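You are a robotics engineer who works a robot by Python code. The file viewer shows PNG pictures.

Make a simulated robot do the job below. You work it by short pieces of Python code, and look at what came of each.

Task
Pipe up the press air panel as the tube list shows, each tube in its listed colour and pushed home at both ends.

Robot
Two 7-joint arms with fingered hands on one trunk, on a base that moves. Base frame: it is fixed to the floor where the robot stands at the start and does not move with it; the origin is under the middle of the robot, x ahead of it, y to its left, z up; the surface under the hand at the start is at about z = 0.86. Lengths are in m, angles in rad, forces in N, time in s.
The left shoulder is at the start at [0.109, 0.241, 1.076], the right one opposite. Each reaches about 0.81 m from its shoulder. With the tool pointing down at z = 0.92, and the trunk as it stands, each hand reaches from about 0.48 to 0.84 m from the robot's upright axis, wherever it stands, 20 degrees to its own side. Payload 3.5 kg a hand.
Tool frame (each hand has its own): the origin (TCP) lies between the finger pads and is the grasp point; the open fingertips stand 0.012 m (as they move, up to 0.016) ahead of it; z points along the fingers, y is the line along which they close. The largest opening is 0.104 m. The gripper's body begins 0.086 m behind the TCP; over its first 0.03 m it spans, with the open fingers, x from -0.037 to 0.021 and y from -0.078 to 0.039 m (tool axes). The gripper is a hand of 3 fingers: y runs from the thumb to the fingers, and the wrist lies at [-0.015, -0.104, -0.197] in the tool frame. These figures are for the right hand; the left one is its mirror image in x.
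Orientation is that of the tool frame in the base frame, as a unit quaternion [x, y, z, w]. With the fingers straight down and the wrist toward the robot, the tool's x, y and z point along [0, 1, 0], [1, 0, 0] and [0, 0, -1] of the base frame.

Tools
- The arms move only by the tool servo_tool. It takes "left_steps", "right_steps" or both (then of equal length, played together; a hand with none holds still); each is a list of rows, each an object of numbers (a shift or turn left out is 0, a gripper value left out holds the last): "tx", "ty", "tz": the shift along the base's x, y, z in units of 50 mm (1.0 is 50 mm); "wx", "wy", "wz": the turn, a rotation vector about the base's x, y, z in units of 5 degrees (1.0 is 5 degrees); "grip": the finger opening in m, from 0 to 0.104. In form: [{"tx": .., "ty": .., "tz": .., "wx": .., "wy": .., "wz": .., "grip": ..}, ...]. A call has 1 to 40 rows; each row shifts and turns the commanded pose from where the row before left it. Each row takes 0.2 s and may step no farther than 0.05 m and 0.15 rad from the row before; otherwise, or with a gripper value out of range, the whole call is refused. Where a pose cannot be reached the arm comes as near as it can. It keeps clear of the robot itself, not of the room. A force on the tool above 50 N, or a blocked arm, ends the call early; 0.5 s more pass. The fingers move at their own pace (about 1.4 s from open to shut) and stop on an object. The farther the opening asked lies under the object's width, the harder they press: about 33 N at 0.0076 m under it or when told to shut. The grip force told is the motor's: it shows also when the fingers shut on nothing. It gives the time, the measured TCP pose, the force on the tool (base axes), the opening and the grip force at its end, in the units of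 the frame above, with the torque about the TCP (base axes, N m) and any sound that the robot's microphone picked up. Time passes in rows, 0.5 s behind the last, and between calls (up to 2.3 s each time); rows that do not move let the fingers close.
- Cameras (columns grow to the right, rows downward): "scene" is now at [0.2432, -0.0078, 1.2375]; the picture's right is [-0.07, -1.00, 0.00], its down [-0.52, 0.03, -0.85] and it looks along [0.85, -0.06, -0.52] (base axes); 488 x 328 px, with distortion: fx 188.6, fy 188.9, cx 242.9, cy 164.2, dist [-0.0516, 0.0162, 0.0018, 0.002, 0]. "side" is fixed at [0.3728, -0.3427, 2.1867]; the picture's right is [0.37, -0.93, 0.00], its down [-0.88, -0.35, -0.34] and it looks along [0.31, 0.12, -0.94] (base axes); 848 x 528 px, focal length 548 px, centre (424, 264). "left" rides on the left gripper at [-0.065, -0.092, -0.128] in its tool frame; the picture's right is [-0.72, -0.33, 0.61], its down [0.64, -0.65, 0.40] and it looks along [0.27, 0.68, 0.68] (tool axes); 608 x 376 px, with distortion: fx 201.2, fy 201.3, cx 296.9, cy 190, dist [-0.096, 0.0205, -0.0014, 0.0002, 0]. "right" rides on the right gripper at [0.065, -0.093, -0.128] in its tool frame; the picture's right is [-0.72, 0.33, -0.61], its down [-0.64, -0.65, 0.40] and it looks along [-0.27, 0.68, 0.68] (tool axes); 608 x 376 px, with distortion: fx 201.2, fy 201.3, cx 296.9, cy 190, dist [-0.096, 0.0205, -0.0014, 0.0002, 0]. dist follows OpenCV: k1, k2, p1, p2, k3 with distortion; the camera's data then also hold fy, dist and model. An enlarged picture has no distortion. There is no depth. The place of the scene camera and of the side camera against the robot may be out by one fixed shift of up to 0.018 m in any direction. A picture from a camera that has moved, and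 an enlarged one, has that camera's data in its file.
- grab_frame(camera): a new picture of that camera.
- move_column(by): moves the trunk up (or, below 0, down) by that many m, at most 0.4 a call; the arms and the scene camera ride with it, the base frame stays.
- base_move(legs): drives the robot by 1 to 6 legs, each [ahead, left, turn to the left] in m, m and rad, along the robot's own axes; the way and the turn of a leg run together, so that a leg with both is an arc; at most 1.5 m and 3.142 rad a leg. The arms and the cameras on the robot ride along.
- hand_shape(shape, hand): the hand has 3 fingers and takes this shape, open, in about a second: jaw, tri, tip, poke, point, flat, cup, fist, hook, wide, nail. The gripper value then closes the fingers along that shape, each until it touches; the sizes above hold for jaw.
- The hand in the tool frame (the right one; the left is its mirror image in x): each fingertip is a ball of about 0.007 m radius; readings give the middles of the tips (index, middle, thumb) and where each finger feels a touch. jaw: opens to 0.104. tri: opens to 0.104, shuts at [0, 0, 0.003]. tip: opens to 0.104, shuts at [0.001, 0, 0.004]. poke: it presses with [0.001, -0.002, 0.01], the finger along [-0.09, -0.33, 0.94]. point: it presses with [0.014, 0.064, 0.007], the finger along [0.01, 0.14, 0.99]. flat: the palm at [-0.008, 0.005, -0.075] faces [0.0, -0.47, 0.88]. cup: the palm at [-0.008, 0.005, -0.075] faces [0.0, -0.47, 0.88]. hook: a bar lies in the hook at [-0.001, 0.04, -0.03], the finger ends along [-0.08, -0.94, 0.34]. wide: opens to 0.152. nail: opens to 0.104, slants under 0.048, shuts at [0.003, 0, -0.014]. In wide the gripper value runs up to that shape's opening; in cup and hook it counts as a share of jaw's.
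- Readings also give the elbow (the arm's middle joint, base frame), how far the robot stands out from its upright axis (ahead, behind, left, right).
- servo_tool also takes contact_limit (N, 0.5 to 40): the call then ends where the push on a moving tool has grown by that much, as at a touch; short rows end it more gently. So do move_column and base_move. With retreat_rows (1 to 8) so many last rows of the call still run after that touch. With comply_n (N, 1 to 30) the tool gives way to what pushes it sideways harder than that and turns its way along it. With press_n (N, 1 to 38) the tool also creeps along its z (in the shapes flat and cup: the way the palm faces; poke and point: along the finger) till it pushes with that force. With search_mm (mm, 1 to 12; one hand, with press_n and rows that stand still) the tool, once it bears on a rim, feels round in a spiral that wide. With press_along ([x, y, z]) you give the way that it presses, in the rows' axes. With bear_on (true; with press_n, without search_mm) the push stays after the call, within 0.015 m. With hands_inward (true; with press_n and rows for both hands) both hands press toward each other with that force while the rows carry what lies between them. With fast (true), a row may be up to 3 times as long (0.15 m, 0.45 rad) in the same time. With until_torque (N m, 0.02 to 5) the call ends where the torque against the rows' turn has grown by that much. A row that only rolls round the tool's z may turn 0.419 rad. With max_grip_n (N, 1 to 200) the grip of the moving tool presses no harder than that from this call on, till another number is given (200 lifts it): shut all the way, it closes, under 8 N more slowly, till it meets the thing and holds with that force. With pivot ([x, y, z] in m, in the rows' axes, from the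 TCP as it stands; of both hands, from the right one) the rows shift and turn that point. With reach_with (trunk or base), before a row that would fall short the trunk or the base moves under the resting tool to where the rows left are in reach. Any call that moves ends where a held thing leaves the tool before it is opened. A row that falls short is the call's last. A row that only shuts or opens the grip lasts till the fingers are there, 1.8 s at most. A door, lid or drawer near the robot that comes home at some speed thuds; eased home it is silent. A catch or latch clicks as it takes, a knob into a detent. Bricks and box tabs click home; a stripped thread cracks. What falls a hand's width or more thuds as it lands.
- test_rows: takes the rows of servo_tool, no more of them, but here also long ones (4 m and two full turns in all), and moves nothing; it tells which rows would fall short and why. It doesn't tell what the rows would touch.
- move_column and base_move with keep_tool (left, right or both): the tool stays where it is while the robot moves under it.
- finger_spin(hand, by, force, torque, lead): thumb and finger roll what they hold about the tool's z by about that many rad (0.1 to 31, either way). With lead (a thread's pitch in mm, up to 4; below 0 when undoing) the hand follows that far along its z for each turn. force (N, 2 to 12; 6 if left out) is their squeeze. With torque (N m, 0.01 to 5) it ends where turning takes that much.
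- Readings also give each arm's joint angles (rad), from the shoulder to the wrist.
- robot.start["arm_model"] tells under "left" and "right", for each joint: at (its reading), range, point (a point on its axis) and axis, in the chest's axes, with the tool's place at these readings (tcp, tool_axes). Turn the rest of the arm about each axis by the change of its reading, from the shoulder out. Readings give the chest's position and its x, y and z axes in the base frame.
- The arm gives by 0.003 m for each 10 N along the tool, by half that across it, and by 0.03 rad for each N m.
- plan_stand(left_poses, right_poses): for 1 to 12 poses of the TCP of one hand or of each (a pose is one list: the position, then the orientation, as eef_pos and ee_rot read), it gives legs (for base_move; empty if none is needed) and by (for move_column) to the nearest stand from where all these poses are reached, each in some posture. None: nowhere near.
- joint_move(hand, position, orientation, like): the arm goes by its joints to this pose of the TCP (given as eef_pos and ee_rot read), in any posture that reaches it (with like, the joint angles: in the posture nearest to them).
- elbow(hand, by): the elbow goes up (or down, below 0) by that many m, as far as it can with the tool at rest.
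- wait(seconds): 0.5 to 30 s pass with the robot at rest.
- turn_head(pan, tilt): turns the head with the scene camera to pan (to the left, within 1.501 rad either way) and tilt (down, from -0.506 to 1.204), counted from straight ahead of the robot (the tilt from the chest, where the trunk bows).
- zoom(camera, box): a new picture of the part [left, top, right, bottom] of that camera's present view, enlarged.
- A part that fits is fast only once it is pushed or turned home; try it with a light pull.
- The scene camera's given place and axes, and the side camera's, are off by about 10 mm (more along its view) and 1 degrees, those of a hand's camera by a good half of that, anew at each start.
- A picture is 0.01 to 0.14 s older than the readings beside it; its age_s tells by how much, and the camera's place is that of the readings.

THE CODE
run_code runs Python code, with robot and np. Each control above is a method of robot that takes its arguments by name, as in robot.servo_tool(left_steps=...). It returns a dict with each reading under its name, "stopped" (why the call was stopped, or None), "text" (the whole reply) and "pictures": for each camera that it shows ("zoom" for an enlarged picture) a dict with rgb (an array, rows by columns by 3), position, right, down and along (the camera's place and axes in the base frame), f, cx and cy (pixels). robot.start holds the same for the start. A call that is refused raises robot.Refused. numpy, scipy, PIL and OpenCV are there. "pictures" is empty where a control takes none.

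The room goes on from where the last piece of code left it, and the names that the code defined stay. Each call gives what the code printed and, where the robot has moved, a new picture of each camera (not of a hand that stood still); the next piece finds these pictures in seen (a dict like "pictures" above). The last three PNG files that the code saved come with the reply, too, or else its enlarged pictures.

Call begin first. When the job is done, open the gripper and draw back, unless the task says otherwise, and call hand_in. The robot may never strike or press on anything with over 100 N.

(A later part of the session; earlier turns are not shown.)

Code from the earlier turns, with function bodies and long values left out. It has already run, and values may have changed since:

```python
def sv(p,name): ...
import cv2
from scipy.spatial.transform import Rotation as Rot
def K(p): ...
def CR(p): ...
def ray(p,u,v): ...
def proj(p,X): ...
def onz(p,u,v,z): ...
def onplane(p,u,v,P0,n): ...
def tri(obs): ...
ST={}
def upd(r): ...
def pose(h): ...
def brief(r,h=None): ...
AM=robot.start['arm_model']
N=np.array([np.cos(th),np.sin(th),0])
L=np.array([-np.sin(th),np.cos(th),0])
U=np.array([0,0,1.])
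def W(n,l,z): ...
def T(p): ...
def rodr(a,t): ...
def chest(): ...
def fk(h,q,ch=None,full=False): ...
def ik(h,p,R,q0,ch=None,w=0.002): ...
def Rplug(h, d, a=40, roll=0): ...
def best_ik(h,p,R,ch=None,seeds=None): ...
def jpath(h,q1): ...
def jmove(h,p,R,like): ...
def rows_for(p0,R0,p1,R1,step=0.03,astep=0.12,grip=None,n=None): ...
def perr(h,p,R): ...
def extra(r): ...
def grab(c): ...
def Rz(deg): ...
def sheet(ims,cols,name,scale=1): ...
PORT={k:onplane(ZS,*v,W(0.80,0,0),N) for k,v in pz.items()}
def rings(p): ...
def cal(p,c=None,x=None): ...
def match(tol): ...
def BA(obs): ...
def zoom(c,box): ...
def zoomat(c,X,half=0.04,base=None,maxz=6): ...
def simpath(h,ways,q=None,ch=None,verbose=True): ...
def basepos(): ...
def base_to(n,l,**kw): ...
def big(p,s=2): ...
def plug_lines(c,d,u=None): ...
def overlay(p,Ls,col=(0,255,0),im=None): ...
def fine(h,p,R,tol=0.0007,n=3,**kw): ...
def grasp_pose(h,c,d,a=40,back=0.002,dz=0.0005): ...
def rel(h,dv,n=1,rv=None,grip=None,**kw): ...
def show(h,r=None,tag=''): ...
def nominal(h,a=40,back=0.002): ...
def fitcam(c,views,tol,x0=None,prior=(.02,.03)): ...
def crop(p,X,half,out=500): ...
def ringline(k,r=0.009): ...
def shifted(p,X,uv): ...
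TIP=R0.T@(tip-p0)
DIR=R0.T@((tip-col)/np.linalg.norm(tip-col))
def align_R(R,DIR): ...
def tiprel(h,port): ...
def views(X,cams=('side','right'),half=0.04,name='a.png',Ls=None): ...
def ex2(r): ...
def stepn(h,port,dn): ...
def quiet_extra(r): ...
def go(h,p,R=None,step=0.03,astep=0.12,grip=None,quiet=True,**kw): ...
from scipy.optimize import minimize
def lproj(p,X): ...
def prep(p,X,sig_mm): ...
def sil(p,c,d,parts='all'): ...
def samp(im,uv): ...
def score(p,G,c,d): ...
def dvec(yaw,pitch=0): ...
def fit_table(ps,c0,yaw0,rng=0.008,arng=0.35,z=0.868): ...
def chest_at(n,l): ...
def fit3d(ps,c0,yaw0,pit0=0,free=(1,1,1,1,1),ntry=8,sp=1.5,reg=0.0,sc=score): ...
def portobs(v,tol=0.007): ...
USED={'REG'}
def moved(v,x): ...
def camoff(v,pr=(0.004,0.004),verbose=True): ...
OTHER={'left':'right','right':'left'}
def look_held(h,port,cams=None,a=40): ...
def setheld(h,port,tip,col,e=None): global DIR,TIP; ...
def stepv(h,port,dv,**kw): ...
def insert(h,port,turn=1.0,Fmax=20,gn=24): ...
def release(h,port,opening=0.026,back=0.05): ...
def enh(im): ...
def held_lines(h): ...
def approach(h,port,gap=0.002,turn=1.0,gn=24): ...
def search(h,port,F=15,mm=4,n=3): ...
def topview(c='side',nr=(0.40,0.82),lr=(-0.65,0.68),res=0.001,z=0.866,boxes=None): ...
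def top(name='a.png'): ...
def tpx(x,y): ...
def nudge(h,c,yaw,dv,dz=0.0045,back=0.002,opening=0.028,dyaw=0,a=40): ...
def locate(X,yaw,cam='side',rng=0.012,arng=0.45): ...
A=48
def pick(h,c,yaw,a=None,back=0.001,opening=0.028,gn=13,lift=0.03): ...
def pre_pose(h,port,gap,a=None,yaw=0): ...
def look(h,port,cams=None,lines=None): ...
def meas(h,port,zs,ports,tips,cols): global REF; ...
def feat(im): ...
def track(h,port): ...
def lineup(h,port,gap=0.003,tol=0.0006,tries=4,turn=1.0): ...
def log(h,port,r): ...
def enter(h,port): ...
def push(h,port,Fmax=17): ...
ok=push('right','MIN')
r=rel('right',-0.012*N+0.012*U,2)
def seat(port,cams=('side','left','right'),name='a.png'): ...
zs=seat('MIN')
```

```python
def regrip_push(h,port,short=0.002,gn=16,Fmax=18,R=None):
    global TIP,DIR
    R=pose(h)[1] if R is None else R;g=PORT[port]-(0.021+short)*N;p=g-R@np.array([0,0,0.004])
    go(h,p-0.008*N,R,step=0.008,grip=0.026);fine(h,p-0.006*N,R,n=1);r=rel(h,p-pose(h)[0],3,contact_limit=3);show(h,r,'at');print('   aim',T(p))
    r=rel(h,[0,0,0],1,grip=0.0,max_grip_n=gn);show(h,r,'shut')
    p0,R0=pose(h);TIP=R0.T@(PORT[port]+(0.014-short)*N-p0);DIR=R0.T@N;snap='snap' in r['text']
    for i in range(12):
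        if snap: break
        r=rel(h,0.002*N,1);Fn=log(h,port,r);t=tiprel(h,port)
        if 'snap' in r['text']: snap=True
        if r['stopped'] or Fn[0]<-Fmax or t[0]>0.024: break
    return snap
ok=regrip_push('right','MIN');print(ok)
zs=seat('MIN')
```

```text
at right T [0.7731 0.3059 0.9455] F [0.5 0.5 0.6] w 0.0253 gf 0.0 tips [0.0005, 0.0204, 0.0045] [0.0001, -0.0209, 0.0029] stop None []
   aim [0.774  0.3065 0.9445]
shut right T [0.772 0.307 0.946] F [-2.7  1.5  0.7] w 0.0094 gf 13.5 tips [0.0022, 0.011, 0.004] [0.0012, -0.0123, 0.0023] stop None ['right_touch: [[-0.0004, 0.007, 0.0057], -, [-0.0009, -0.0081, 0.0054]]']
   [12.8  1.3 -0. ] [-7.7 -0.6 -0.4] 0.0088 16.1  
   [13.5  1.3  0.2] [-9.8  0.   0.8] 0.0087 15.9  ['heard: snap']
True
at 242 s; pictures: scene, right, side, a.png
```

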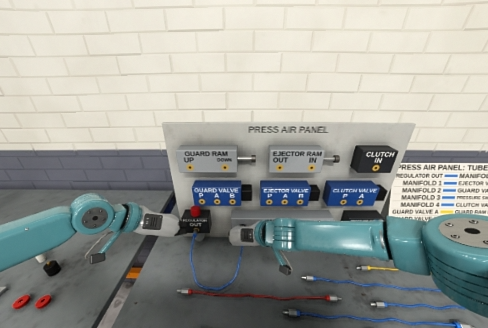

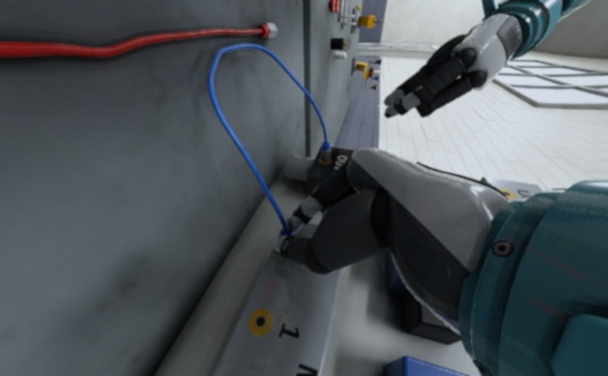

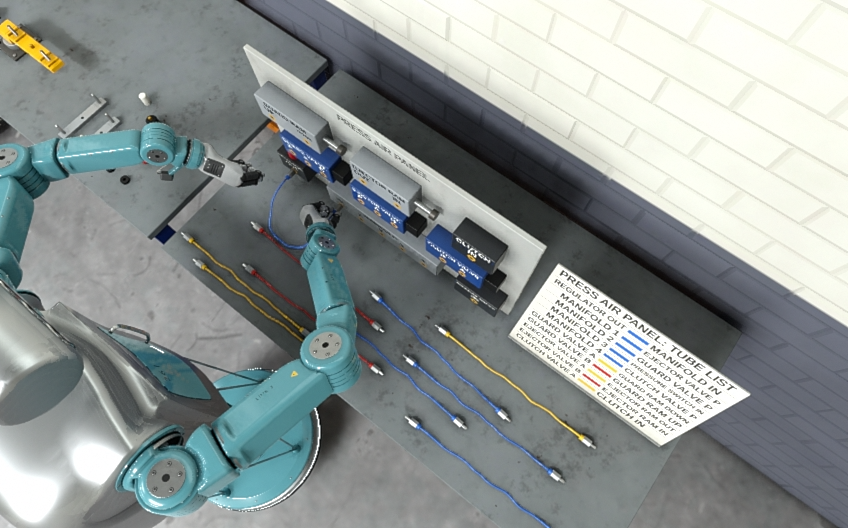

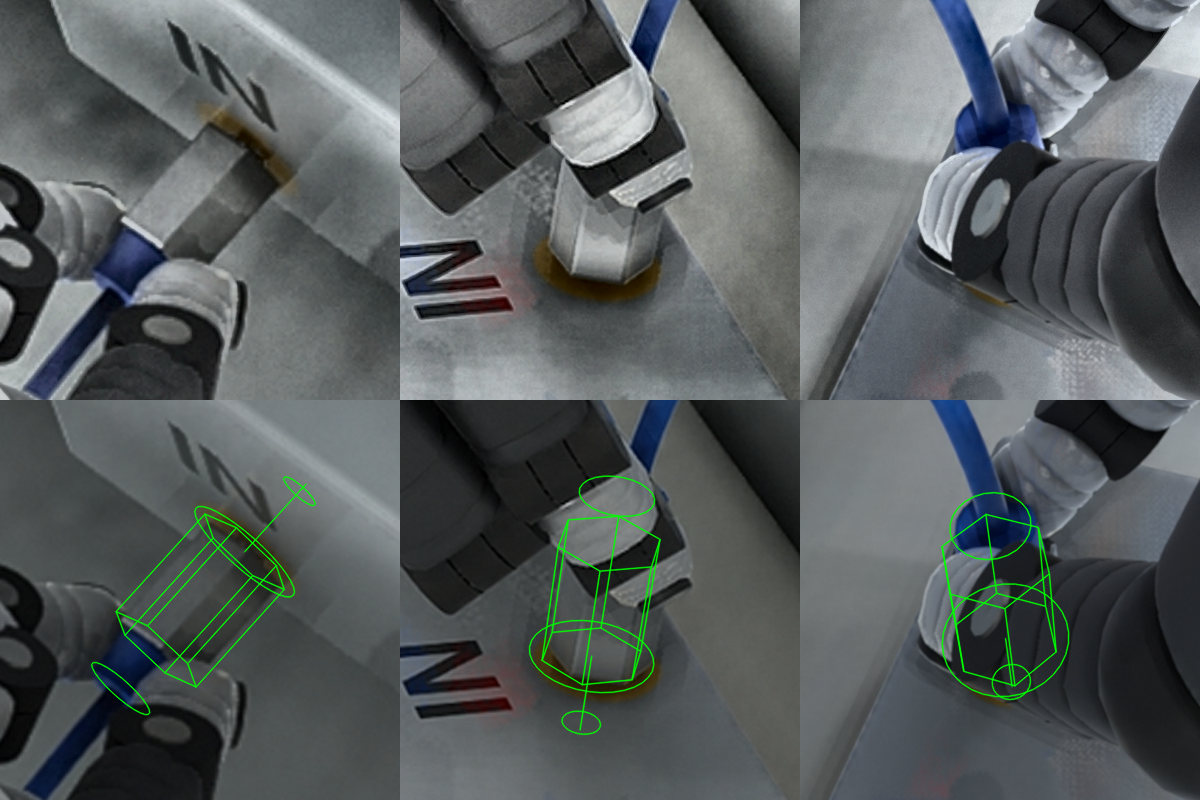

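```python
def bottom(h,port,F=14):
    for i in range(5):
        if T(ST[h+'_ft_force'])[0]<-F: break
        r=rel(h,0.0015*N,1);log(h,port,r)
def letgo(h,opening=0.026):
    Fn=T(ST[h+'_ft_force']);r=rel(h,-min(0.012,max(0,-Fn[0]-1)*0.0007)*N,2,grip=opening);r=rel(h,[0,0,0],1,grip=opening);show(h,r,'open')
def pulltest(h,port,F=4):
    R=pose(h)[1];p=PORT[port]-0.0135*N-R@np.array([0,0,0.004])
    go(h,p,R,step=0.004,grip=0.026,contact_limit=3);fine(h,p,R,n=1)
    r=rel(h,[0,0,0],1,grip=0.0,max_grip_n=12);p0=pose(h)[0];out=[]
    for i in range(8):
        r=rel(h,-0.0015*N,1);Fn=T(r[h+'_ft_force']);out.append((round(T(pose(h)[0]-p0)[0]*1e3,1),round(Fn[0],1)))
        if Fn[0]>F or r['stopped']: break
    print('   pull',[(float(a),float(b)) for a,b in out],r['stopped'] or '',ex2(r) or '')
    r=rel(h,max(0,Fn[0])*0.0007*N,1,grip=0.026);r=rel(h,[0,0,0],1,grip=0.026)
def retreat(h,back=0.05):
    p,R=pose(h);r=rel(h,-back*R[:,2]+0.01*U,4);show(h,r,'back')
bottom('right','MIN');letgo('right');pulltest('right','MIN');retreat('right')
zs=seat('MIN')
```

```text
[14.5  1.2 -0.6] [-11.2   0.8   1.7] 0.0087 15.8  
   [14.5  1.2 -0.4] [-10.9   1.    1.1] 0.0087 16.4  
   [14.7  1.2 -0.3] [-13.2  -0.2   1. ] 0.0087 15.7  
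   [15.2  2.3  0.4] [-18.9  -2.    2. ] 0.0087 16.3  
open right T [0.7719 0.3061 0.9462] F [-0.6 -0.8  0.7] w 0.0263 gf 0.1 tips [-0.0004, 0.0199, 0.0039] [-0.0004, -0.0208, 0.0027] stop None []
   pull [(-0.2, 2.3), (0.4, 3.6), (-0.1, 6.2)]  
back right T [0.7467 0.3051 0.9892] F [-0.4  0.2  0.9] w 0.0269 gf 0.1 tips [0.0005, 0.0203, 0.0035] [0.0, -0.0211, 0.0026] stop None []
at 253 s; pictures: scene, right, side, a.png
```

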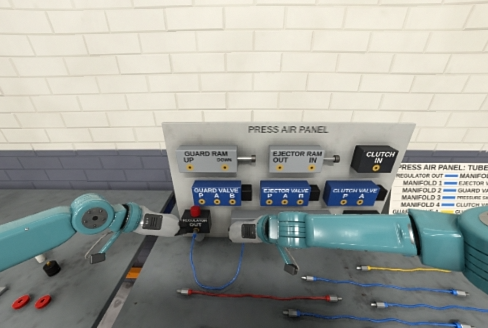

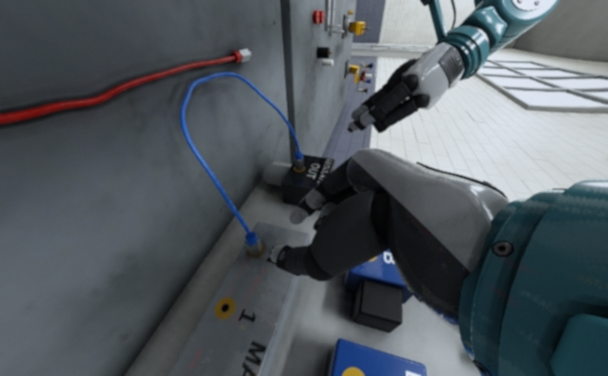

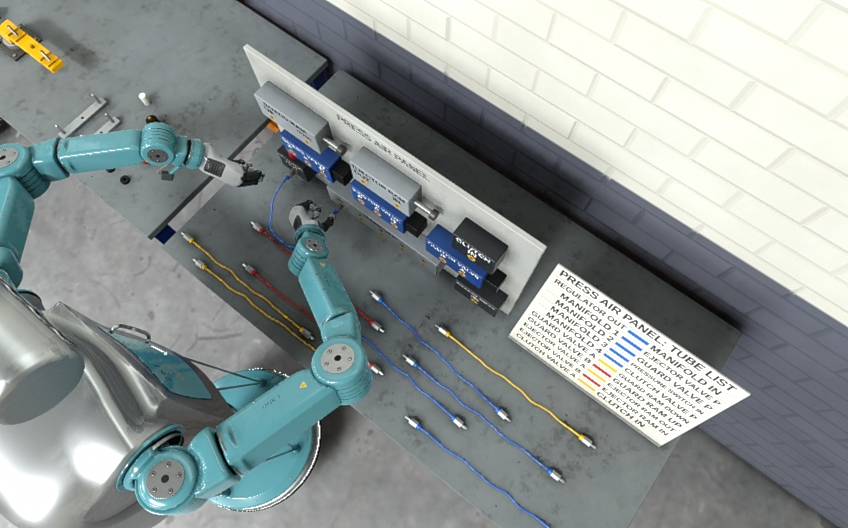

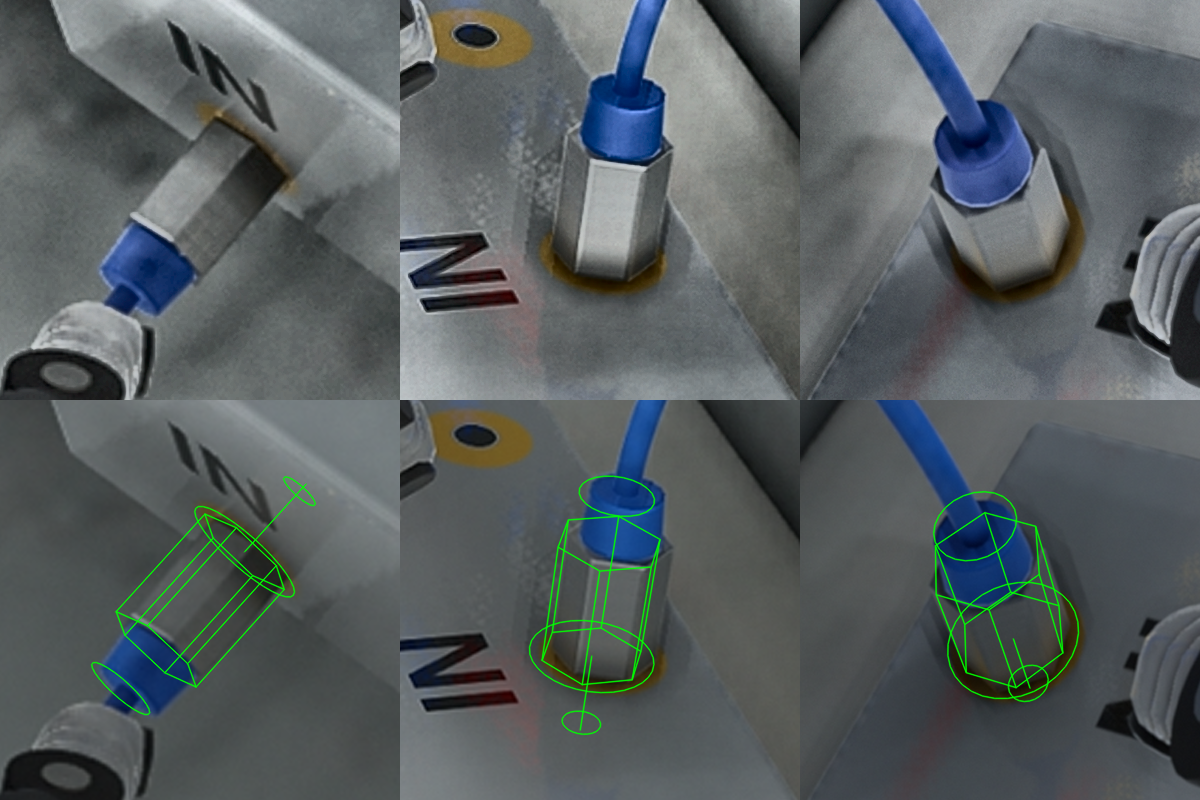

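```python
USED|={'MIN'}
SG={'left':1,'right':-1}
def park(h):
    b,_=basepos();p,R=pose(h);t=T(p)
    if t[0]>0.60 and t[2]<1.1: go(h,W(t[0]-0.04,t[1],t[2]+0.06),R)
    t=T(pose(h)[0])
    if t[0]>0.60: go(h,W(0.57,t[1]+SG[h]*0.05,max(t[2],1.12)),Rplug(h,N,A))
    go(h,W(0.55,b[1]+SG[h]*0.28,1.14),Rplug(h,N,A))
def margin(h,q):
    rg=np.array(AM[h]['range']);return min(np.min(q-rg[:,0]),np.min(rg[:,1]-q),q[3]-0.3)
def choose(h,ways,ls,ns=(0.145,)):
    for n in ns:
      for bl in ls:
        ch=chest_at(n,bl);q=np.array(ST[h+'_joint angles']);ms=[];w=0
        for wy in ways:
            q,e=simpath(h,[wy],q,ch,False);ms.append(margin(h,q));w=max(w,e)
        print('base',n,bl,'err',round(w,4),'margins',np.round(ms,2),'q_end',q.round(2))
park('right');park('left')
cb,yb,im=locate(W(0.682,0.104,0.868),np.radians(85))
pg,Rg=grasp_pose('left',cb,dvec(yb),A);pin,Rin=pre_pose('left','M1',-0.014)
choose('left',[(pg+0.05*U,Rg),(pg,Rg),(pin-0.06*N,Rin),(pin,Rin)],(-0.1,-0.05,0.0,0.05))
top()
```

```text
plug [0.6816 0.104  0.868 ] 83.9 0.95
base 0.145 -0.1 err 0.0001 margins [0.26 0.37 0.42 0.44] q_end [ 1.54  0.83 -2.13  1.03  0.13  0.56  0.29]
base 0.145 -0.05 err 0.0022 margins [0.23 0.34 0.4  0.39] q_end [ 1.59  0.79 -2.18  1.17  0.22  0.4   0.25]
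base 0.145 0.0 err 0.0047 margins [0.22 0.35 0.43 0.37] q_end [ 1.61  0.73 -2.19  1.26  0.32  0.27  0.19]
base 0.145 0.05 err 0.0069 margins [0.25 0.19 0.52 0.4 ] q_end [ 1.61  0.65 -2.17  1.31  0.42  0.15  0.13]
at 262 s; pictures: scene, right, left, side, a.png
```

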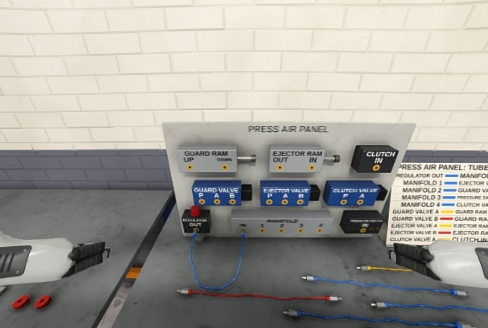

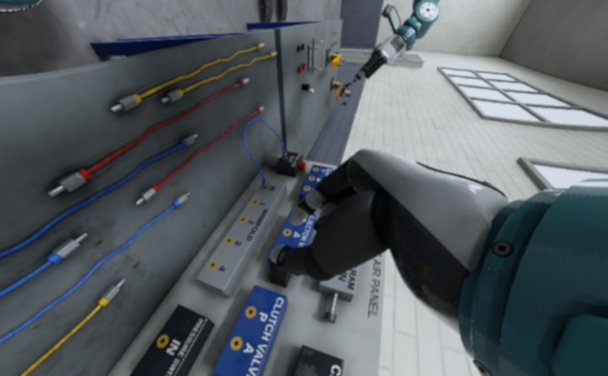

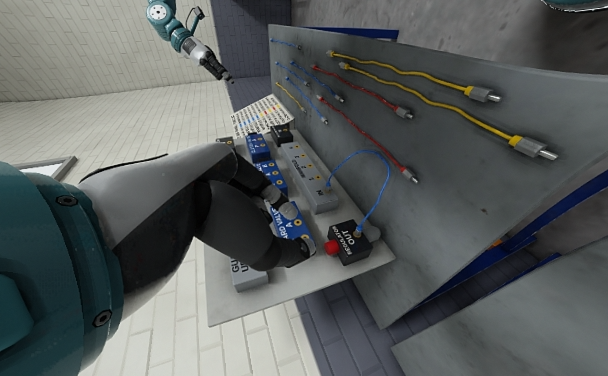

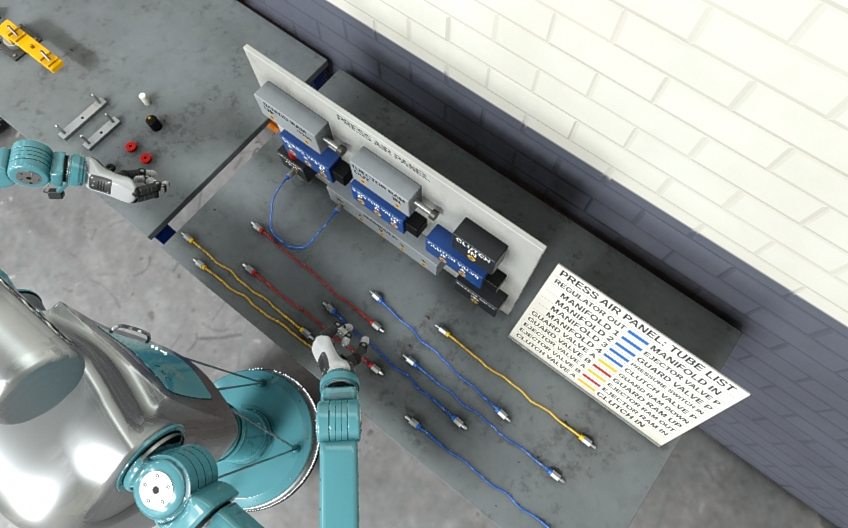

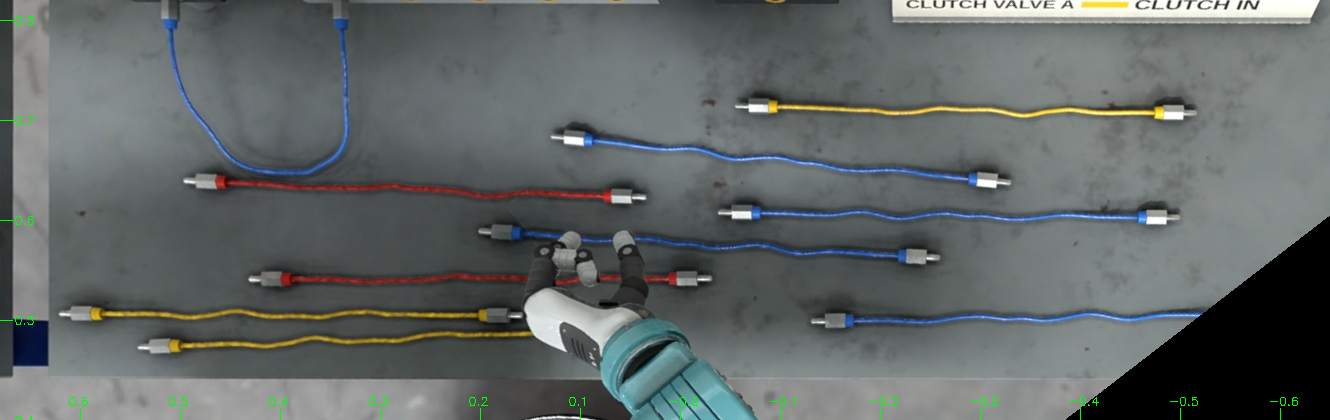

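```python
def setelbow(h,z):
    dz=z-ST[h+'_elbow'][2]
    if abs(dz)>0.015:
        r=upd(robot.elbow(hand=h,by=float(dz)));print('elbow',T(r[h+'_elbow']).round(2),np.round(r[h+'_joint angles'],2),r['stopped'] or '',ex2(r) or '')
base_to(0.145,0.02)
setelbow('left',1.12)
go('left',W(0.62,0.14,1.04),Rplug('left',N+L,A),quiet=False)
go('left',pg+0.07*U,Rg,quiet=False)
setelbow('left',1.07)
r=pick('left',cb,yb,back=0.003)
cc,dd,uu=nominal('left',A,0.003);zs=[crop(zoomat(c_,cc,0.03),cc,0.03,400) for c_ in('side','right','left')]
sheet([enh(z['rgb']) for z in zs],3,'a.png')
```

```text
base (array([0.1449, 0.0232]), 0.008000000000000007) None []
elbow [0.19 0.56 1.23] [ 2.69  1.76 -2.46  2.4   1.64 -0.78 -1.18]  ['left hand out of reach, approached as far as the arm can: row 1']
go left T=[0.5754 0.2599 1.1119] err=0.1468,0.558 F=[ 0.   0.2 -0.4] w=0.0276 gf=0.1 q=[ 2.41  1.36 -2.45  2.51  0.73 -0.61 -0.05] stop=None ['left hand out of reach, approached as far as the arm can: row 3 (row 3: joint 4 at its end (1 is at the shoulder); short by 0.03 m and 0.122 rad)']
go left T=[0.6792 0.0998 0.9392] err=0.0023,0.004 F=[-0.5 -0.  -0.1] w=0.0276 gf=0.0 q=[ 1.4  -0.05 -1.87  1.27  0.53 -1.76  1.06] stop=None []
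elbow [0.43 0.22 1.07] [ 0.94 -0.06 -1.2   1.28 -0.25 -1.83  0.55]  
down left T [0.6796 0.0985 0.8707] F [0.9 1.3 0.7] w 0.0291 gf 0.0 tips [0.0001, 0.0205, 0.0036] [0.0001, -0.022, 0.0034] stop None ['left_touch: [-, -, [-0.0028, -0.0252, 0.012]]']
   aim [0.681  0.0988 0.8708]
shut left T [0.681  0.0981 0.8706] F [ 1.1 -0.5  2.4] w 0.0077 gf 12.6 tips [0.0, 0.0116, 0.0049] [-0.0002, -0.0152, 0.0035] stop None ['left_touch: [[-0.0024, 0.0097, 0.0077], -, [0.0012, -0.0097, 0.0025]]']
lift left T [0.6807 0.0989 0.8998] F [-0.2  0.   0.2] w 0.0107 gf 6.0 tips [-0.0004, 0.0109, 0.0036] [-0.0002, -0.0152, 0.0035] stop None ['left_touch: [[-0.0006, 0.0071, 0.0041], -, [0.0003, -0.0093, 0.0034]]']
at 278 s; pictures: scene, right, left, side, a.png
```

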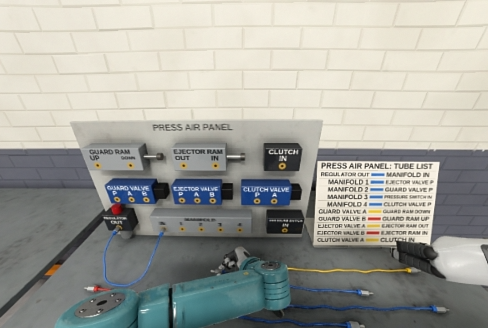

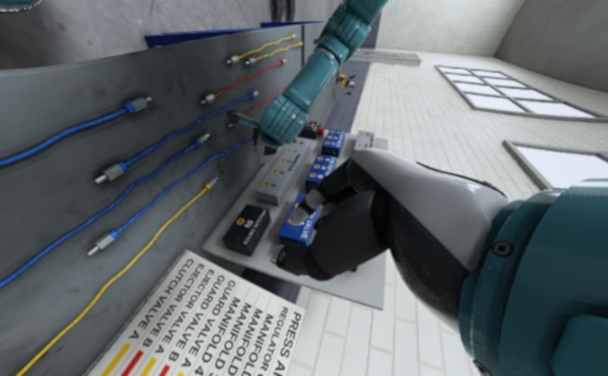

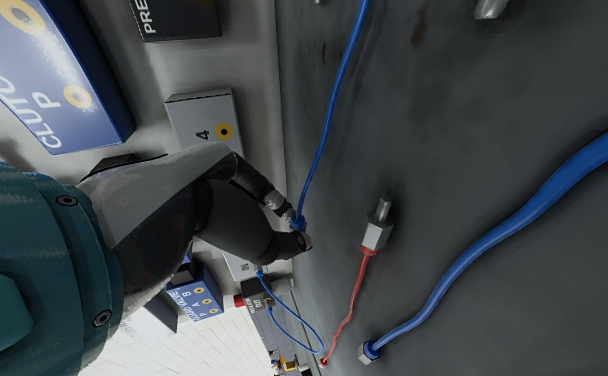

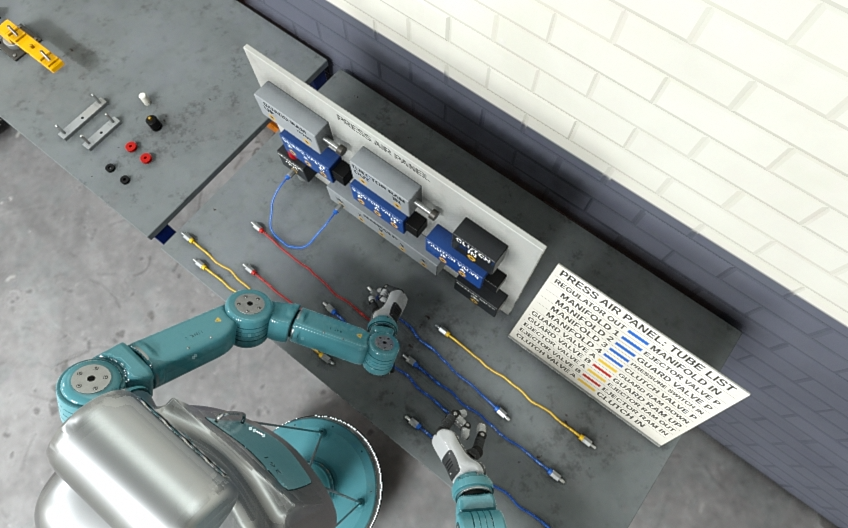

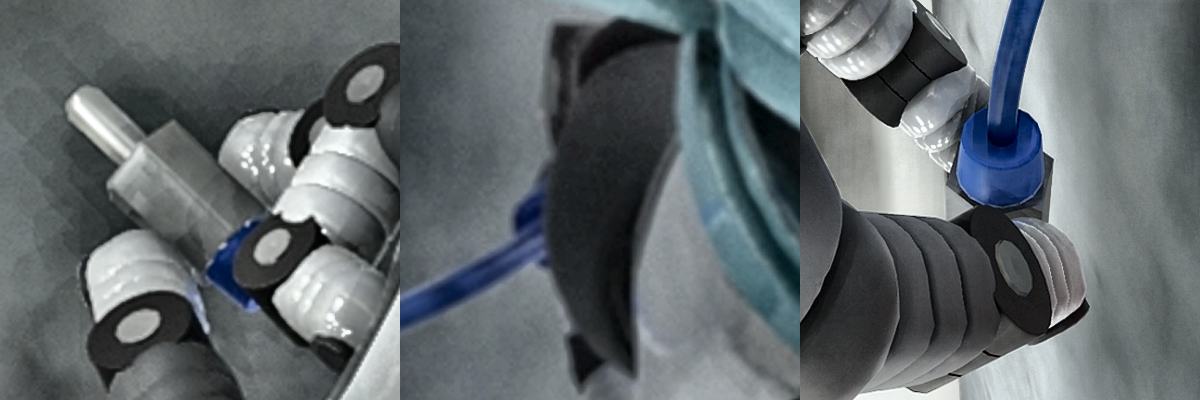

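```python
_go=go
def go(h,p,R=None,**kw):
    R=pose(h)[1] if R is None else R
    r=_go(h,p,R,**kw);e=perr(h,p,R)
    if 'contact_limit' not in kw and (r['stopped'] or e[0]>0.015 or e[1]>0.08): raise RuntimeError('go fell short')
    return r
def park(h):
    b,_=basepos();p,R=pose(h);t=T(p)
    if t[0]>0.60 and t[2]<1.08: go(h,W(t[0]-0.04,t[1],t[2]+0.06),R)
    t=T(pose(h)[0])
    go(h,W(0.62,(t[1]+b[1]+SG[h]*0.40)/2,max(t[2],1.10)),Rplug(h,N,A))
    go(h,W(0.56,b[1]+SG[h]*0.42,1.10),Rplug(h,N,A))
def viewer(h,port,dl=0.22,n=0.70,dz=0.07):
    t=T(PORT[port]);go(h,W(n,t[1]+SG[h]*dl,t[2]+dz),Rplug(h,N,40))
go('left',W(0.69,0.13,0.95),Rplug('left',N+L,A),step=0.02,astep=0.1)
p1,R1=pre_pose('left','M1',0.010)
go('left',W(0.72,0.19,0.955),R1,step=0.02,astep=0.1)
go('left',p1-0.02*N,R1,step=0.02,quiet=False)
setelbow('left',1.08)
go('left',p1,R1,step=0.004,quiet=False)
viewer('right','M1',0.27)
r=upd(robot.wait(seconds=0.5));show('left',r)
zs=look('left','M1')
```

```text
go left T=[0.744  0.2417 0.9441] err=0.0016,0.004 F=[-0.6 -1.   0.2] w=0.0102 gf=6.0 q=[ 1.64  0.83 -2.17  1.54  0.53  0.08 -0.08] stop=None []
elbow [0.38 0.49 1.16] [ 1.13  0.9  -1.4   1.55 -1.53  0.34  1.65]  ['left hand out of reach, approached as far as the arm can: row 1']
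go left T=[0.7621 0.2416 0.9452] err=0.0007,0.004 F=[-0.9  0.   0.1] w=0.0105 gf=5.8 q=[ 1.13  0.85 -1.36  1.45 -1.44  0.38  1.54] stop=None []
 left T [0.7618 0.2414 0.9453] F [ 0.1  0.5 -0.3] w 0.0105 gf 6.0 tips [-0.0013, 0.0112, 0.0038] [-0.0003, -0.0153, 0.003] stop None ['left_touch: [[-0.0017, 0.0065, 0.0041], -, [0.0003, -0.0089, 0.0033]]']
at 291 s; pictures: scene, right, left, side, a.png
```

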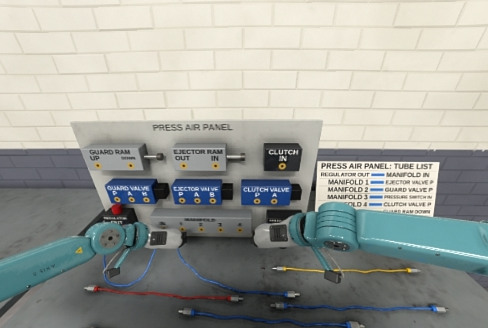

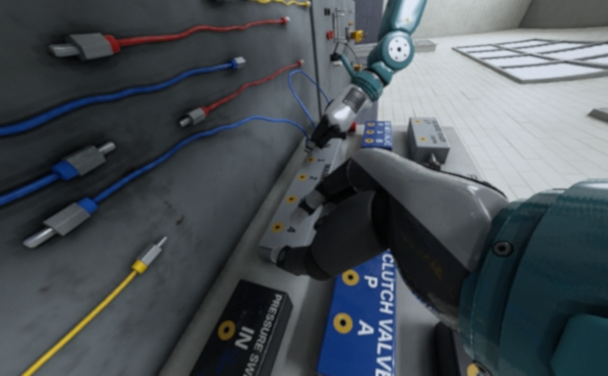

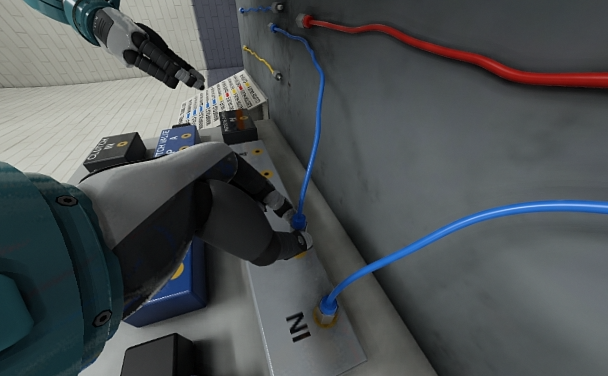

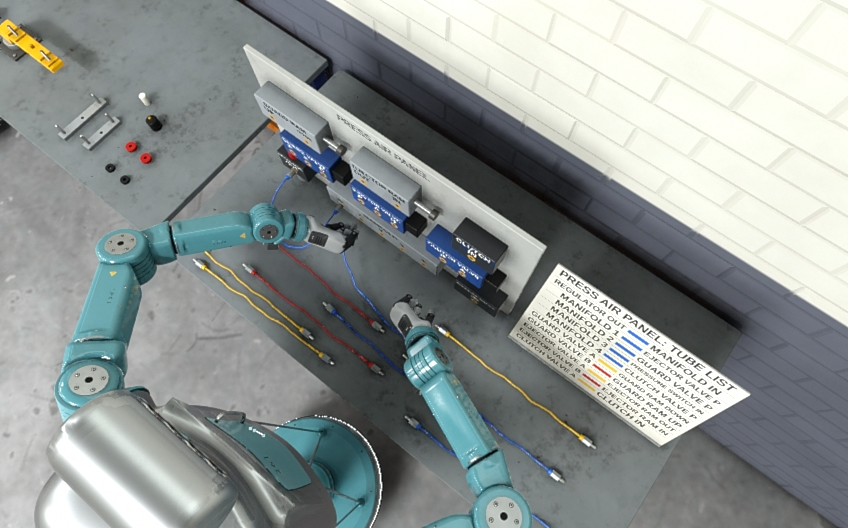

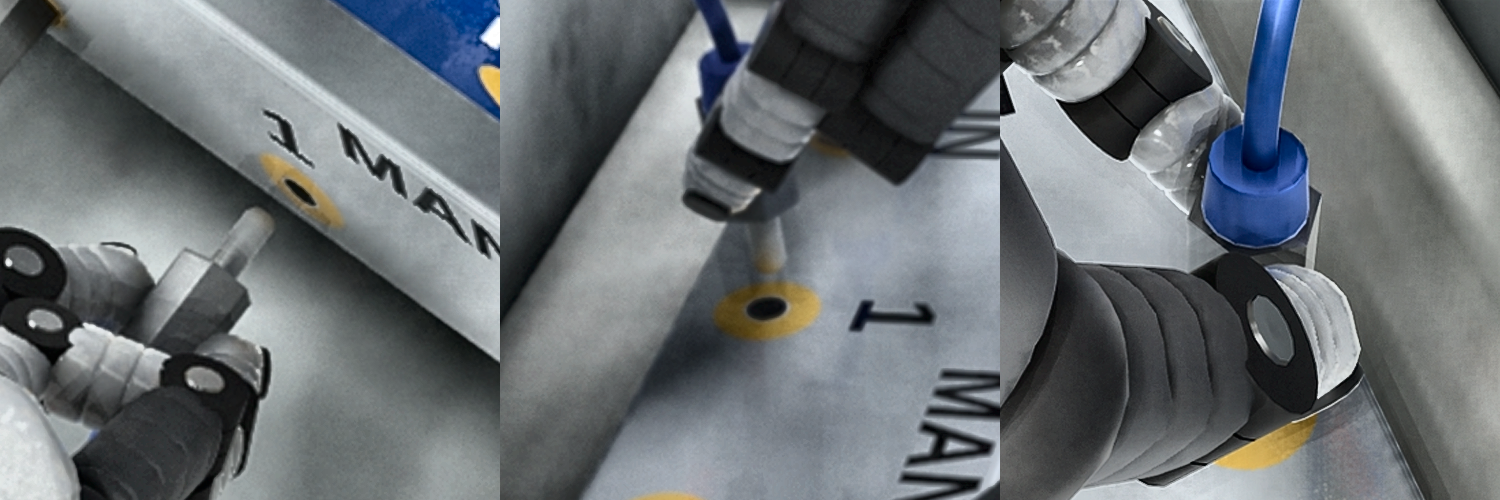

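```python
def push(h,port,Fmax=14):
    snap=False;rel(h,[0,0,0],1,max_grip_n=15)
    for i in range(14):
        t=tiprel(h,port);r=rel(h,(0.004 if t[0]<0.007 else 0.002)*N,2 if t[0]<0.007 else 1);Fn=log(h,port,r);t=tiprel(h,port)
        if 'snap' in r['text']: return 'snap'
        if r['stopped']: return 'stop'
        if t[0]<0.0055 and Fn[0]<-7: return 'rim'
        if Fn[0]<-Fmax or t[0]>0.018: return 'short'
def finish(h,port):
    if not lineup(h,port): print('not lined up');return False
    if not enter(h,port): print('not entered');return False
    return finish2(h,port)
def finish2(h,port):
    s=push(h,port);print('push:',s)
    if s in('stop','rim'): return False
    letgo(h)
    if s=='short':
        rel(h,-0.008*N,2)
        if not regrip_push(h,port): print('no snap');return False
        bottom(h,port);letgo(h)
    else:
        regrip_push(h,port,short=0.0005,Fmax=13);letgo(h)
    pulltest(h,port);retreat(h);USED.add(port);return True
meas('left','M1',zs,[(300,192),(267,309),None],[(262,214),(270,267),None],[None,(231,58),(259,161)])
ok=finish('left','M1');print(ok)
zs=seat('M1')
```

```text
tip-port [-0.0076  0.0022  0.0008] len 0.0421 yaw,pitch [2.9 2.4] TIP [ 0.0183 -0.0021  0.0245] (array([0.0001, 0.0001]), array([0.0003, 0.0003]))
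   seen [-2.3  2.  -0.8] read [-4.1  1.2 -1.7] [0.57, 0.8] [0.5 0.5]
   seen [-2.3 -1.4  0.5] read [-2.1 -3.6  0.3] [0.6, 0.81] [0.5 0.5]
   seen [-4.3 -0.3 -0. ] read [-4.7 -0.7 -0.3] [0.61, 0.81] [0.5 0.5]
   [ 0.3 -2.3 -0.6] [-0.6  0.6 -0.9] 0.0104 7.7 stopped in row 5 (left hand): the force on the tool changed by as much as was asked; the commanded pose now lies on the row's line, as far along as the tool got 
not entered
False
at 299 s; pictures: scene, left, side, a.png
```

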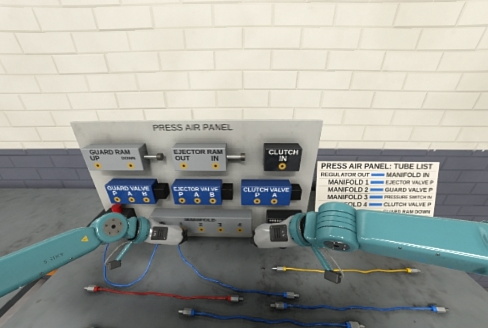

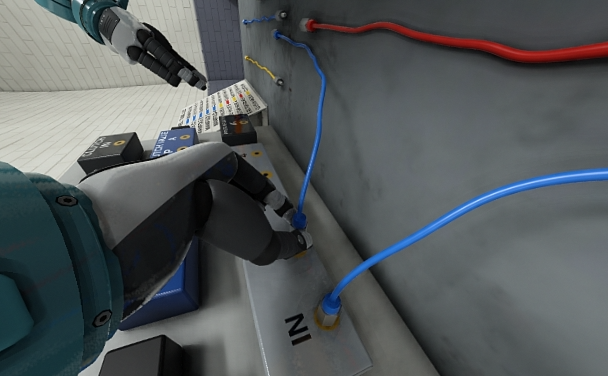

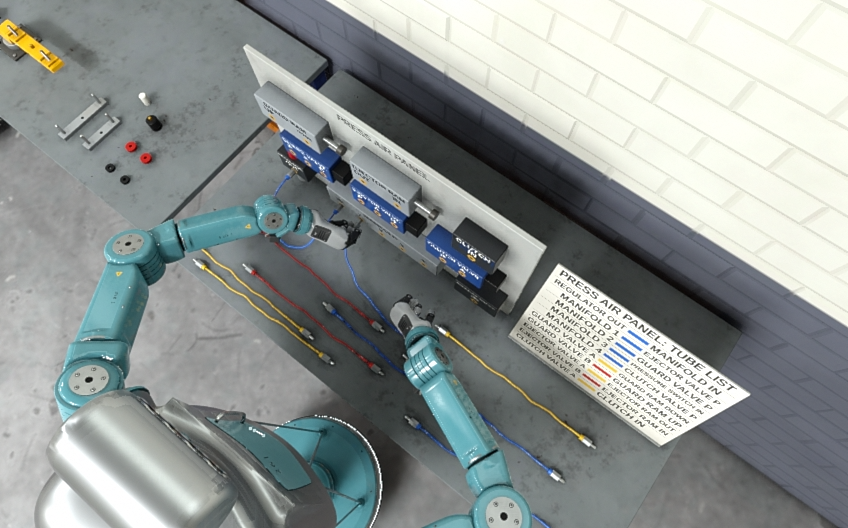

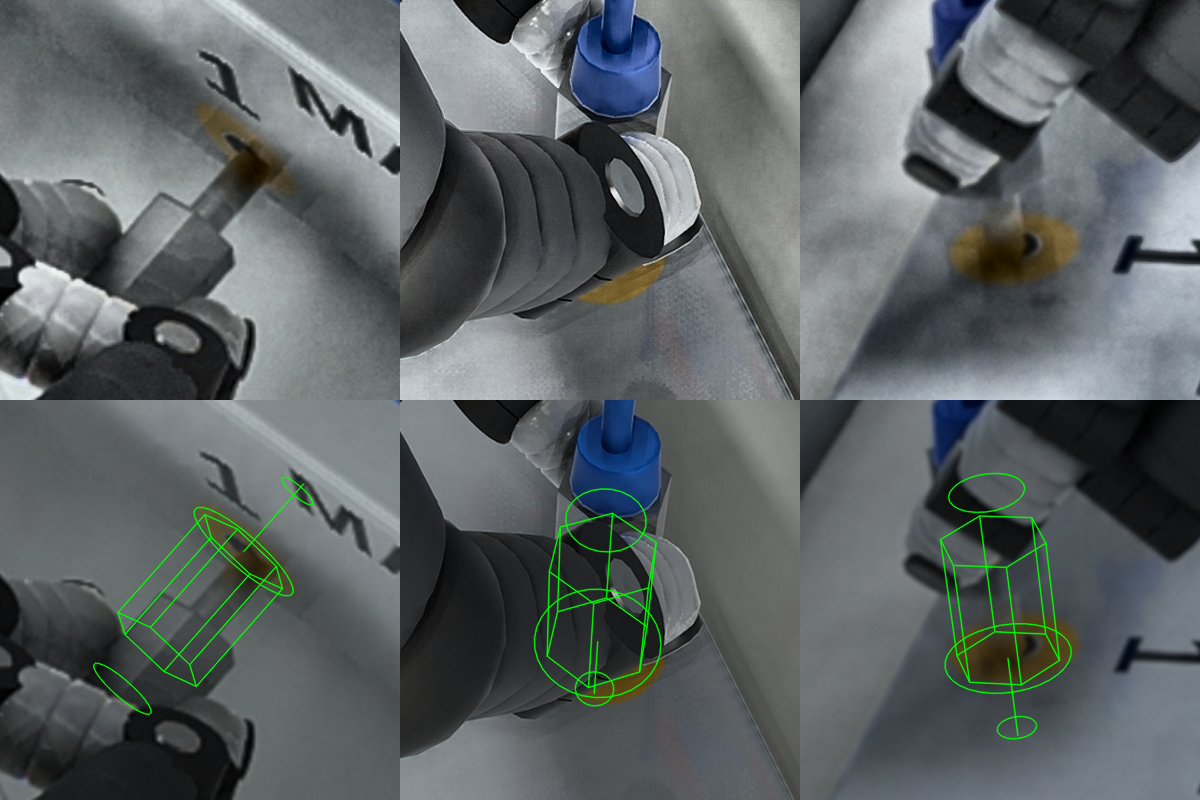

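```python
def track(h,port,verbose=True):
    p,R=pose(h);X=p+R@(TIP-0.024*DIR);ob=[];sc_=[]
    for ref,sh in REF:
        z=zoomat(ref['cam'],X,0.035);z['cx']+=sh[0]*z['f'];z['cy']+=sh[1]*z['f'];z=crop(z,X,0.024,240)
        X0=ray(ref,120,120);X0=X0[0]+X0[1]*np.linalg.norm(X-X0[0]);a,b=lproj(ref,np.array([X0+0.004*N,X0-0.015*N]))
        mk=np.zeros((240,240),np.uint8);cv2.line(mk,tuple(int(x) for x in a),tuple(int(x) for x in b),1,100)
        mk=np.repeat(mk[30:210,30:210,None],3,2).astype(np.float32)
        m=cv2.matchTemplate(feat(z['rgb']),feat(ref['rgb'])[30:210,30:210],cv2.TM_CCORR_NORMED,mask=mk);_,mx,_,(x,y)=cv2.minMaxLoc(m)
        ob.append((z,x+90,y+90));sc_.append(round(mx,2))
    Y,e=tri(ob);t=tiprel(h,port)+T(Y-X)
    if verbose: print('   seen',(t*1e3).round(1),'read',(tiprel(h,port)*1e3).round(1),sc_,round(e[0]*1e3,1),'F',T(ST[h+'_ft_force']).round(1),ST[h+'_gripper_width'],ST[h+'_grip_force'])
    return t,min(sc_)
def feel_in(h,port,n=14):
    for i in range(n):
        t,s=track(h,port);Fn=T(ST[h+'_ft_force'])
        if s<0.45 or np.linalg.norm(t-tiprel(h,port))>0.005: t=tiprel(h,port)
        lat=np.hypot(t[1],t[2])
        if t[0]>0.0028 and lat<0.002: return True
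        if t[0]<-0.003: dn=-t[0]-0.0015
        elif Fn[0]<-4 and lat>0.0008: dn=-0.002
        elif Fn[0]<-2 and lat>0.0008: dn=0
        elif Fn[0]<-5.5: return False
        elif lat>0.002: dn=0.0003
        else: dn=0.0018
        g=0.6 if lat>0.0005 else 0
        r=rel(h,dn*N-g*(t[1]*L+t[2]*U),1)
        if r['stopped']: print(r['stopped']);return False
    return False
ok=feel_in('left','M1');print(ok)
zs=seat('M1')
```

```text
seen [ 1.4 -0.1 -1. ] read [ 0.3 -2.3 -0.6] [0.61, 0.8] 0.8 F [-0.6  0.6 -0.9] 0.0104 7.7
   seen [ 1.9 -0.5 -0.1] read [ 0.6 -2.5 -0.2] [0.62, 0.82] 0.6 F [-2.7  0.2  0.4] 0.0098 10.6
   seen [ 3.1 -0.9  1.1] read [ 1.9 -1.2 -1.6] [0.58, 0.8] 0.4 F [-6.4 -0.2 -1. ] 0.0108 12.8
True
at 300 s; pictures: scene, side, a.png
```

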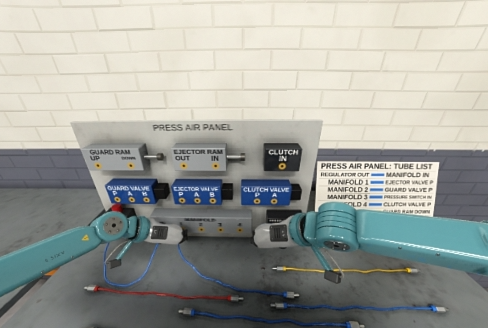

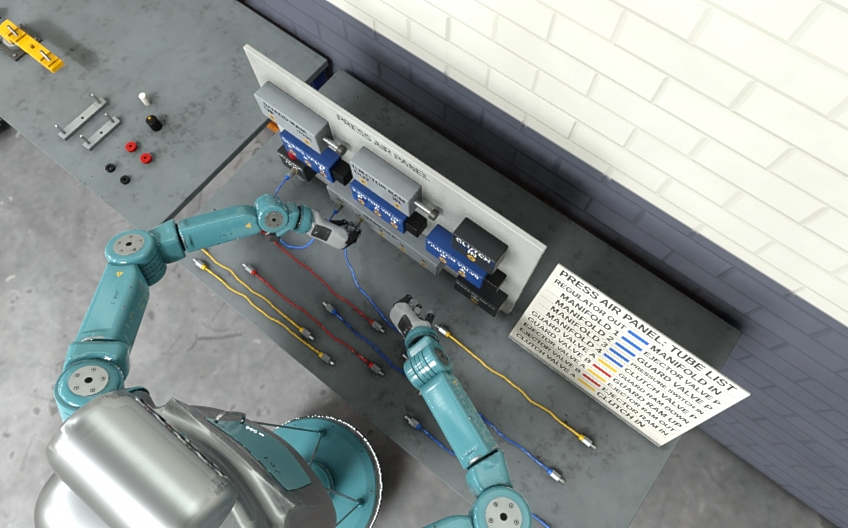

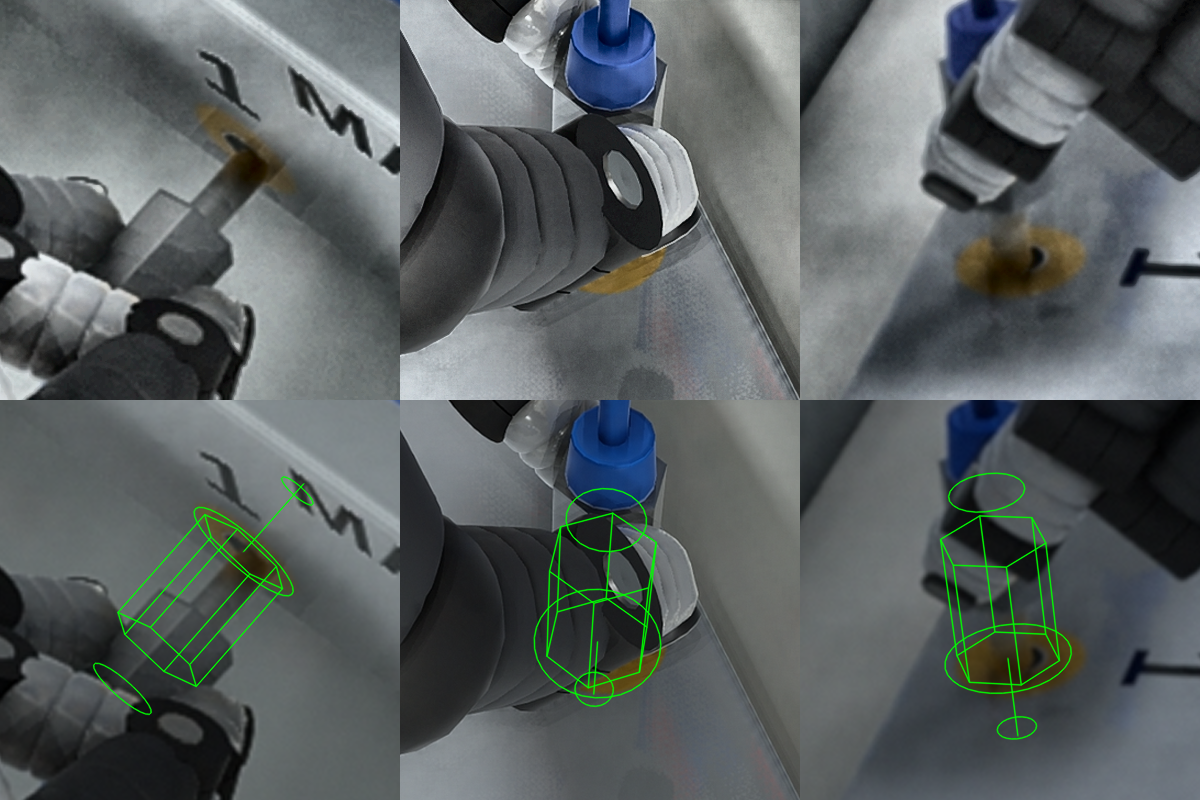

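```python
def yel(im):
    im=im.astype(np.float32);r,g,b=im[...,0],im[...,1],im[...,2];return np.clip((np.minimum(r,g*1.35)-b)/(r+g+b+40),0,0.2)
def ringreg(z,port,rng=0.005):
    Y=cv2.GaussianBlur(yel(z['rgb']),(0,0),1.0);c=lproj(z,PORT[port][None])[0]
    pi_=lproj(z,ringline(port,0.0088)[:-1]);po=lproj(z,ringline(port,0.0106)[:-1]);px=z['f']/np.linalg.norm(PORT[port]-z['position'])
    f=lambda d: -np.mean(np.clip(samp(Y,pi_+d)-samp(Y,po+d),-0.02,0.12))
    g=np.arange(-rng*px,rng*px,0.0004*px);best=min(((f(np.array([a,b])),a,b) for a in g for b in g))
    s=minimize(f,np.array(best[1:]),method='Nelder-Mead',options=dict(initial_simplex=np.array(best[1:])+np.array([[0,0],[2,0],[0,2]]),xatol=0.1,fatol=1e-5))
    q=dict(z);q['cx']=z['cx']+s.x[0];q['cy']=z['cy']+s.x[1];q['reg']=(s.x/px*1e3).round(1),round(-s.fun,3);return q
def regview(c,port,X,half=0.045):
    return ringreg(crop(zoomat(c,X,half*0.8),X,half),port)
def look(h,port,cams=None):
    cc,dd,uu=nominal(h,A,0.003);X=cc+0.016*N
    zs=[regview(c,port,X,0.04) for c in (cams or('side',OTHER[h]))]+[crop(zoomat(h,cc,0.03),cc,0.03)]
    ims=[]
    for z in zs:
        im=enh(z['rgb'])
        if 'reg' in z: im=overlay(z,[ringline(port,0.0097)],im=im);print(z['cam'],z['reg'])
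        ims.append(im)
    sheet(ims,len(zs),'a.png');return zs
r=rel('left',-0.018*N,3);r=rel('left',0.008*N,4);show('left',r)
zs=look('left','M1')
```

```text
left T [0.7636 0.2385 0.9462] F [0.1 0.1 0.2] w 0.0093 gf 6.1 tips [-0.0015, 0.0112, 0.0052] [0.0004, -0.0154, 0.0027] stop None ['left_touch: [[-0.001, 0.0073, 0.0051], -, [-0.0008, -0.0096, 0.003]]']
side (array([ 0.3, -0.5]), np.float64(0.095))
right (array([1.3, 0.3]), np.float64(0.115))
at 303 s; pictures: scene, left, side, a.png
```

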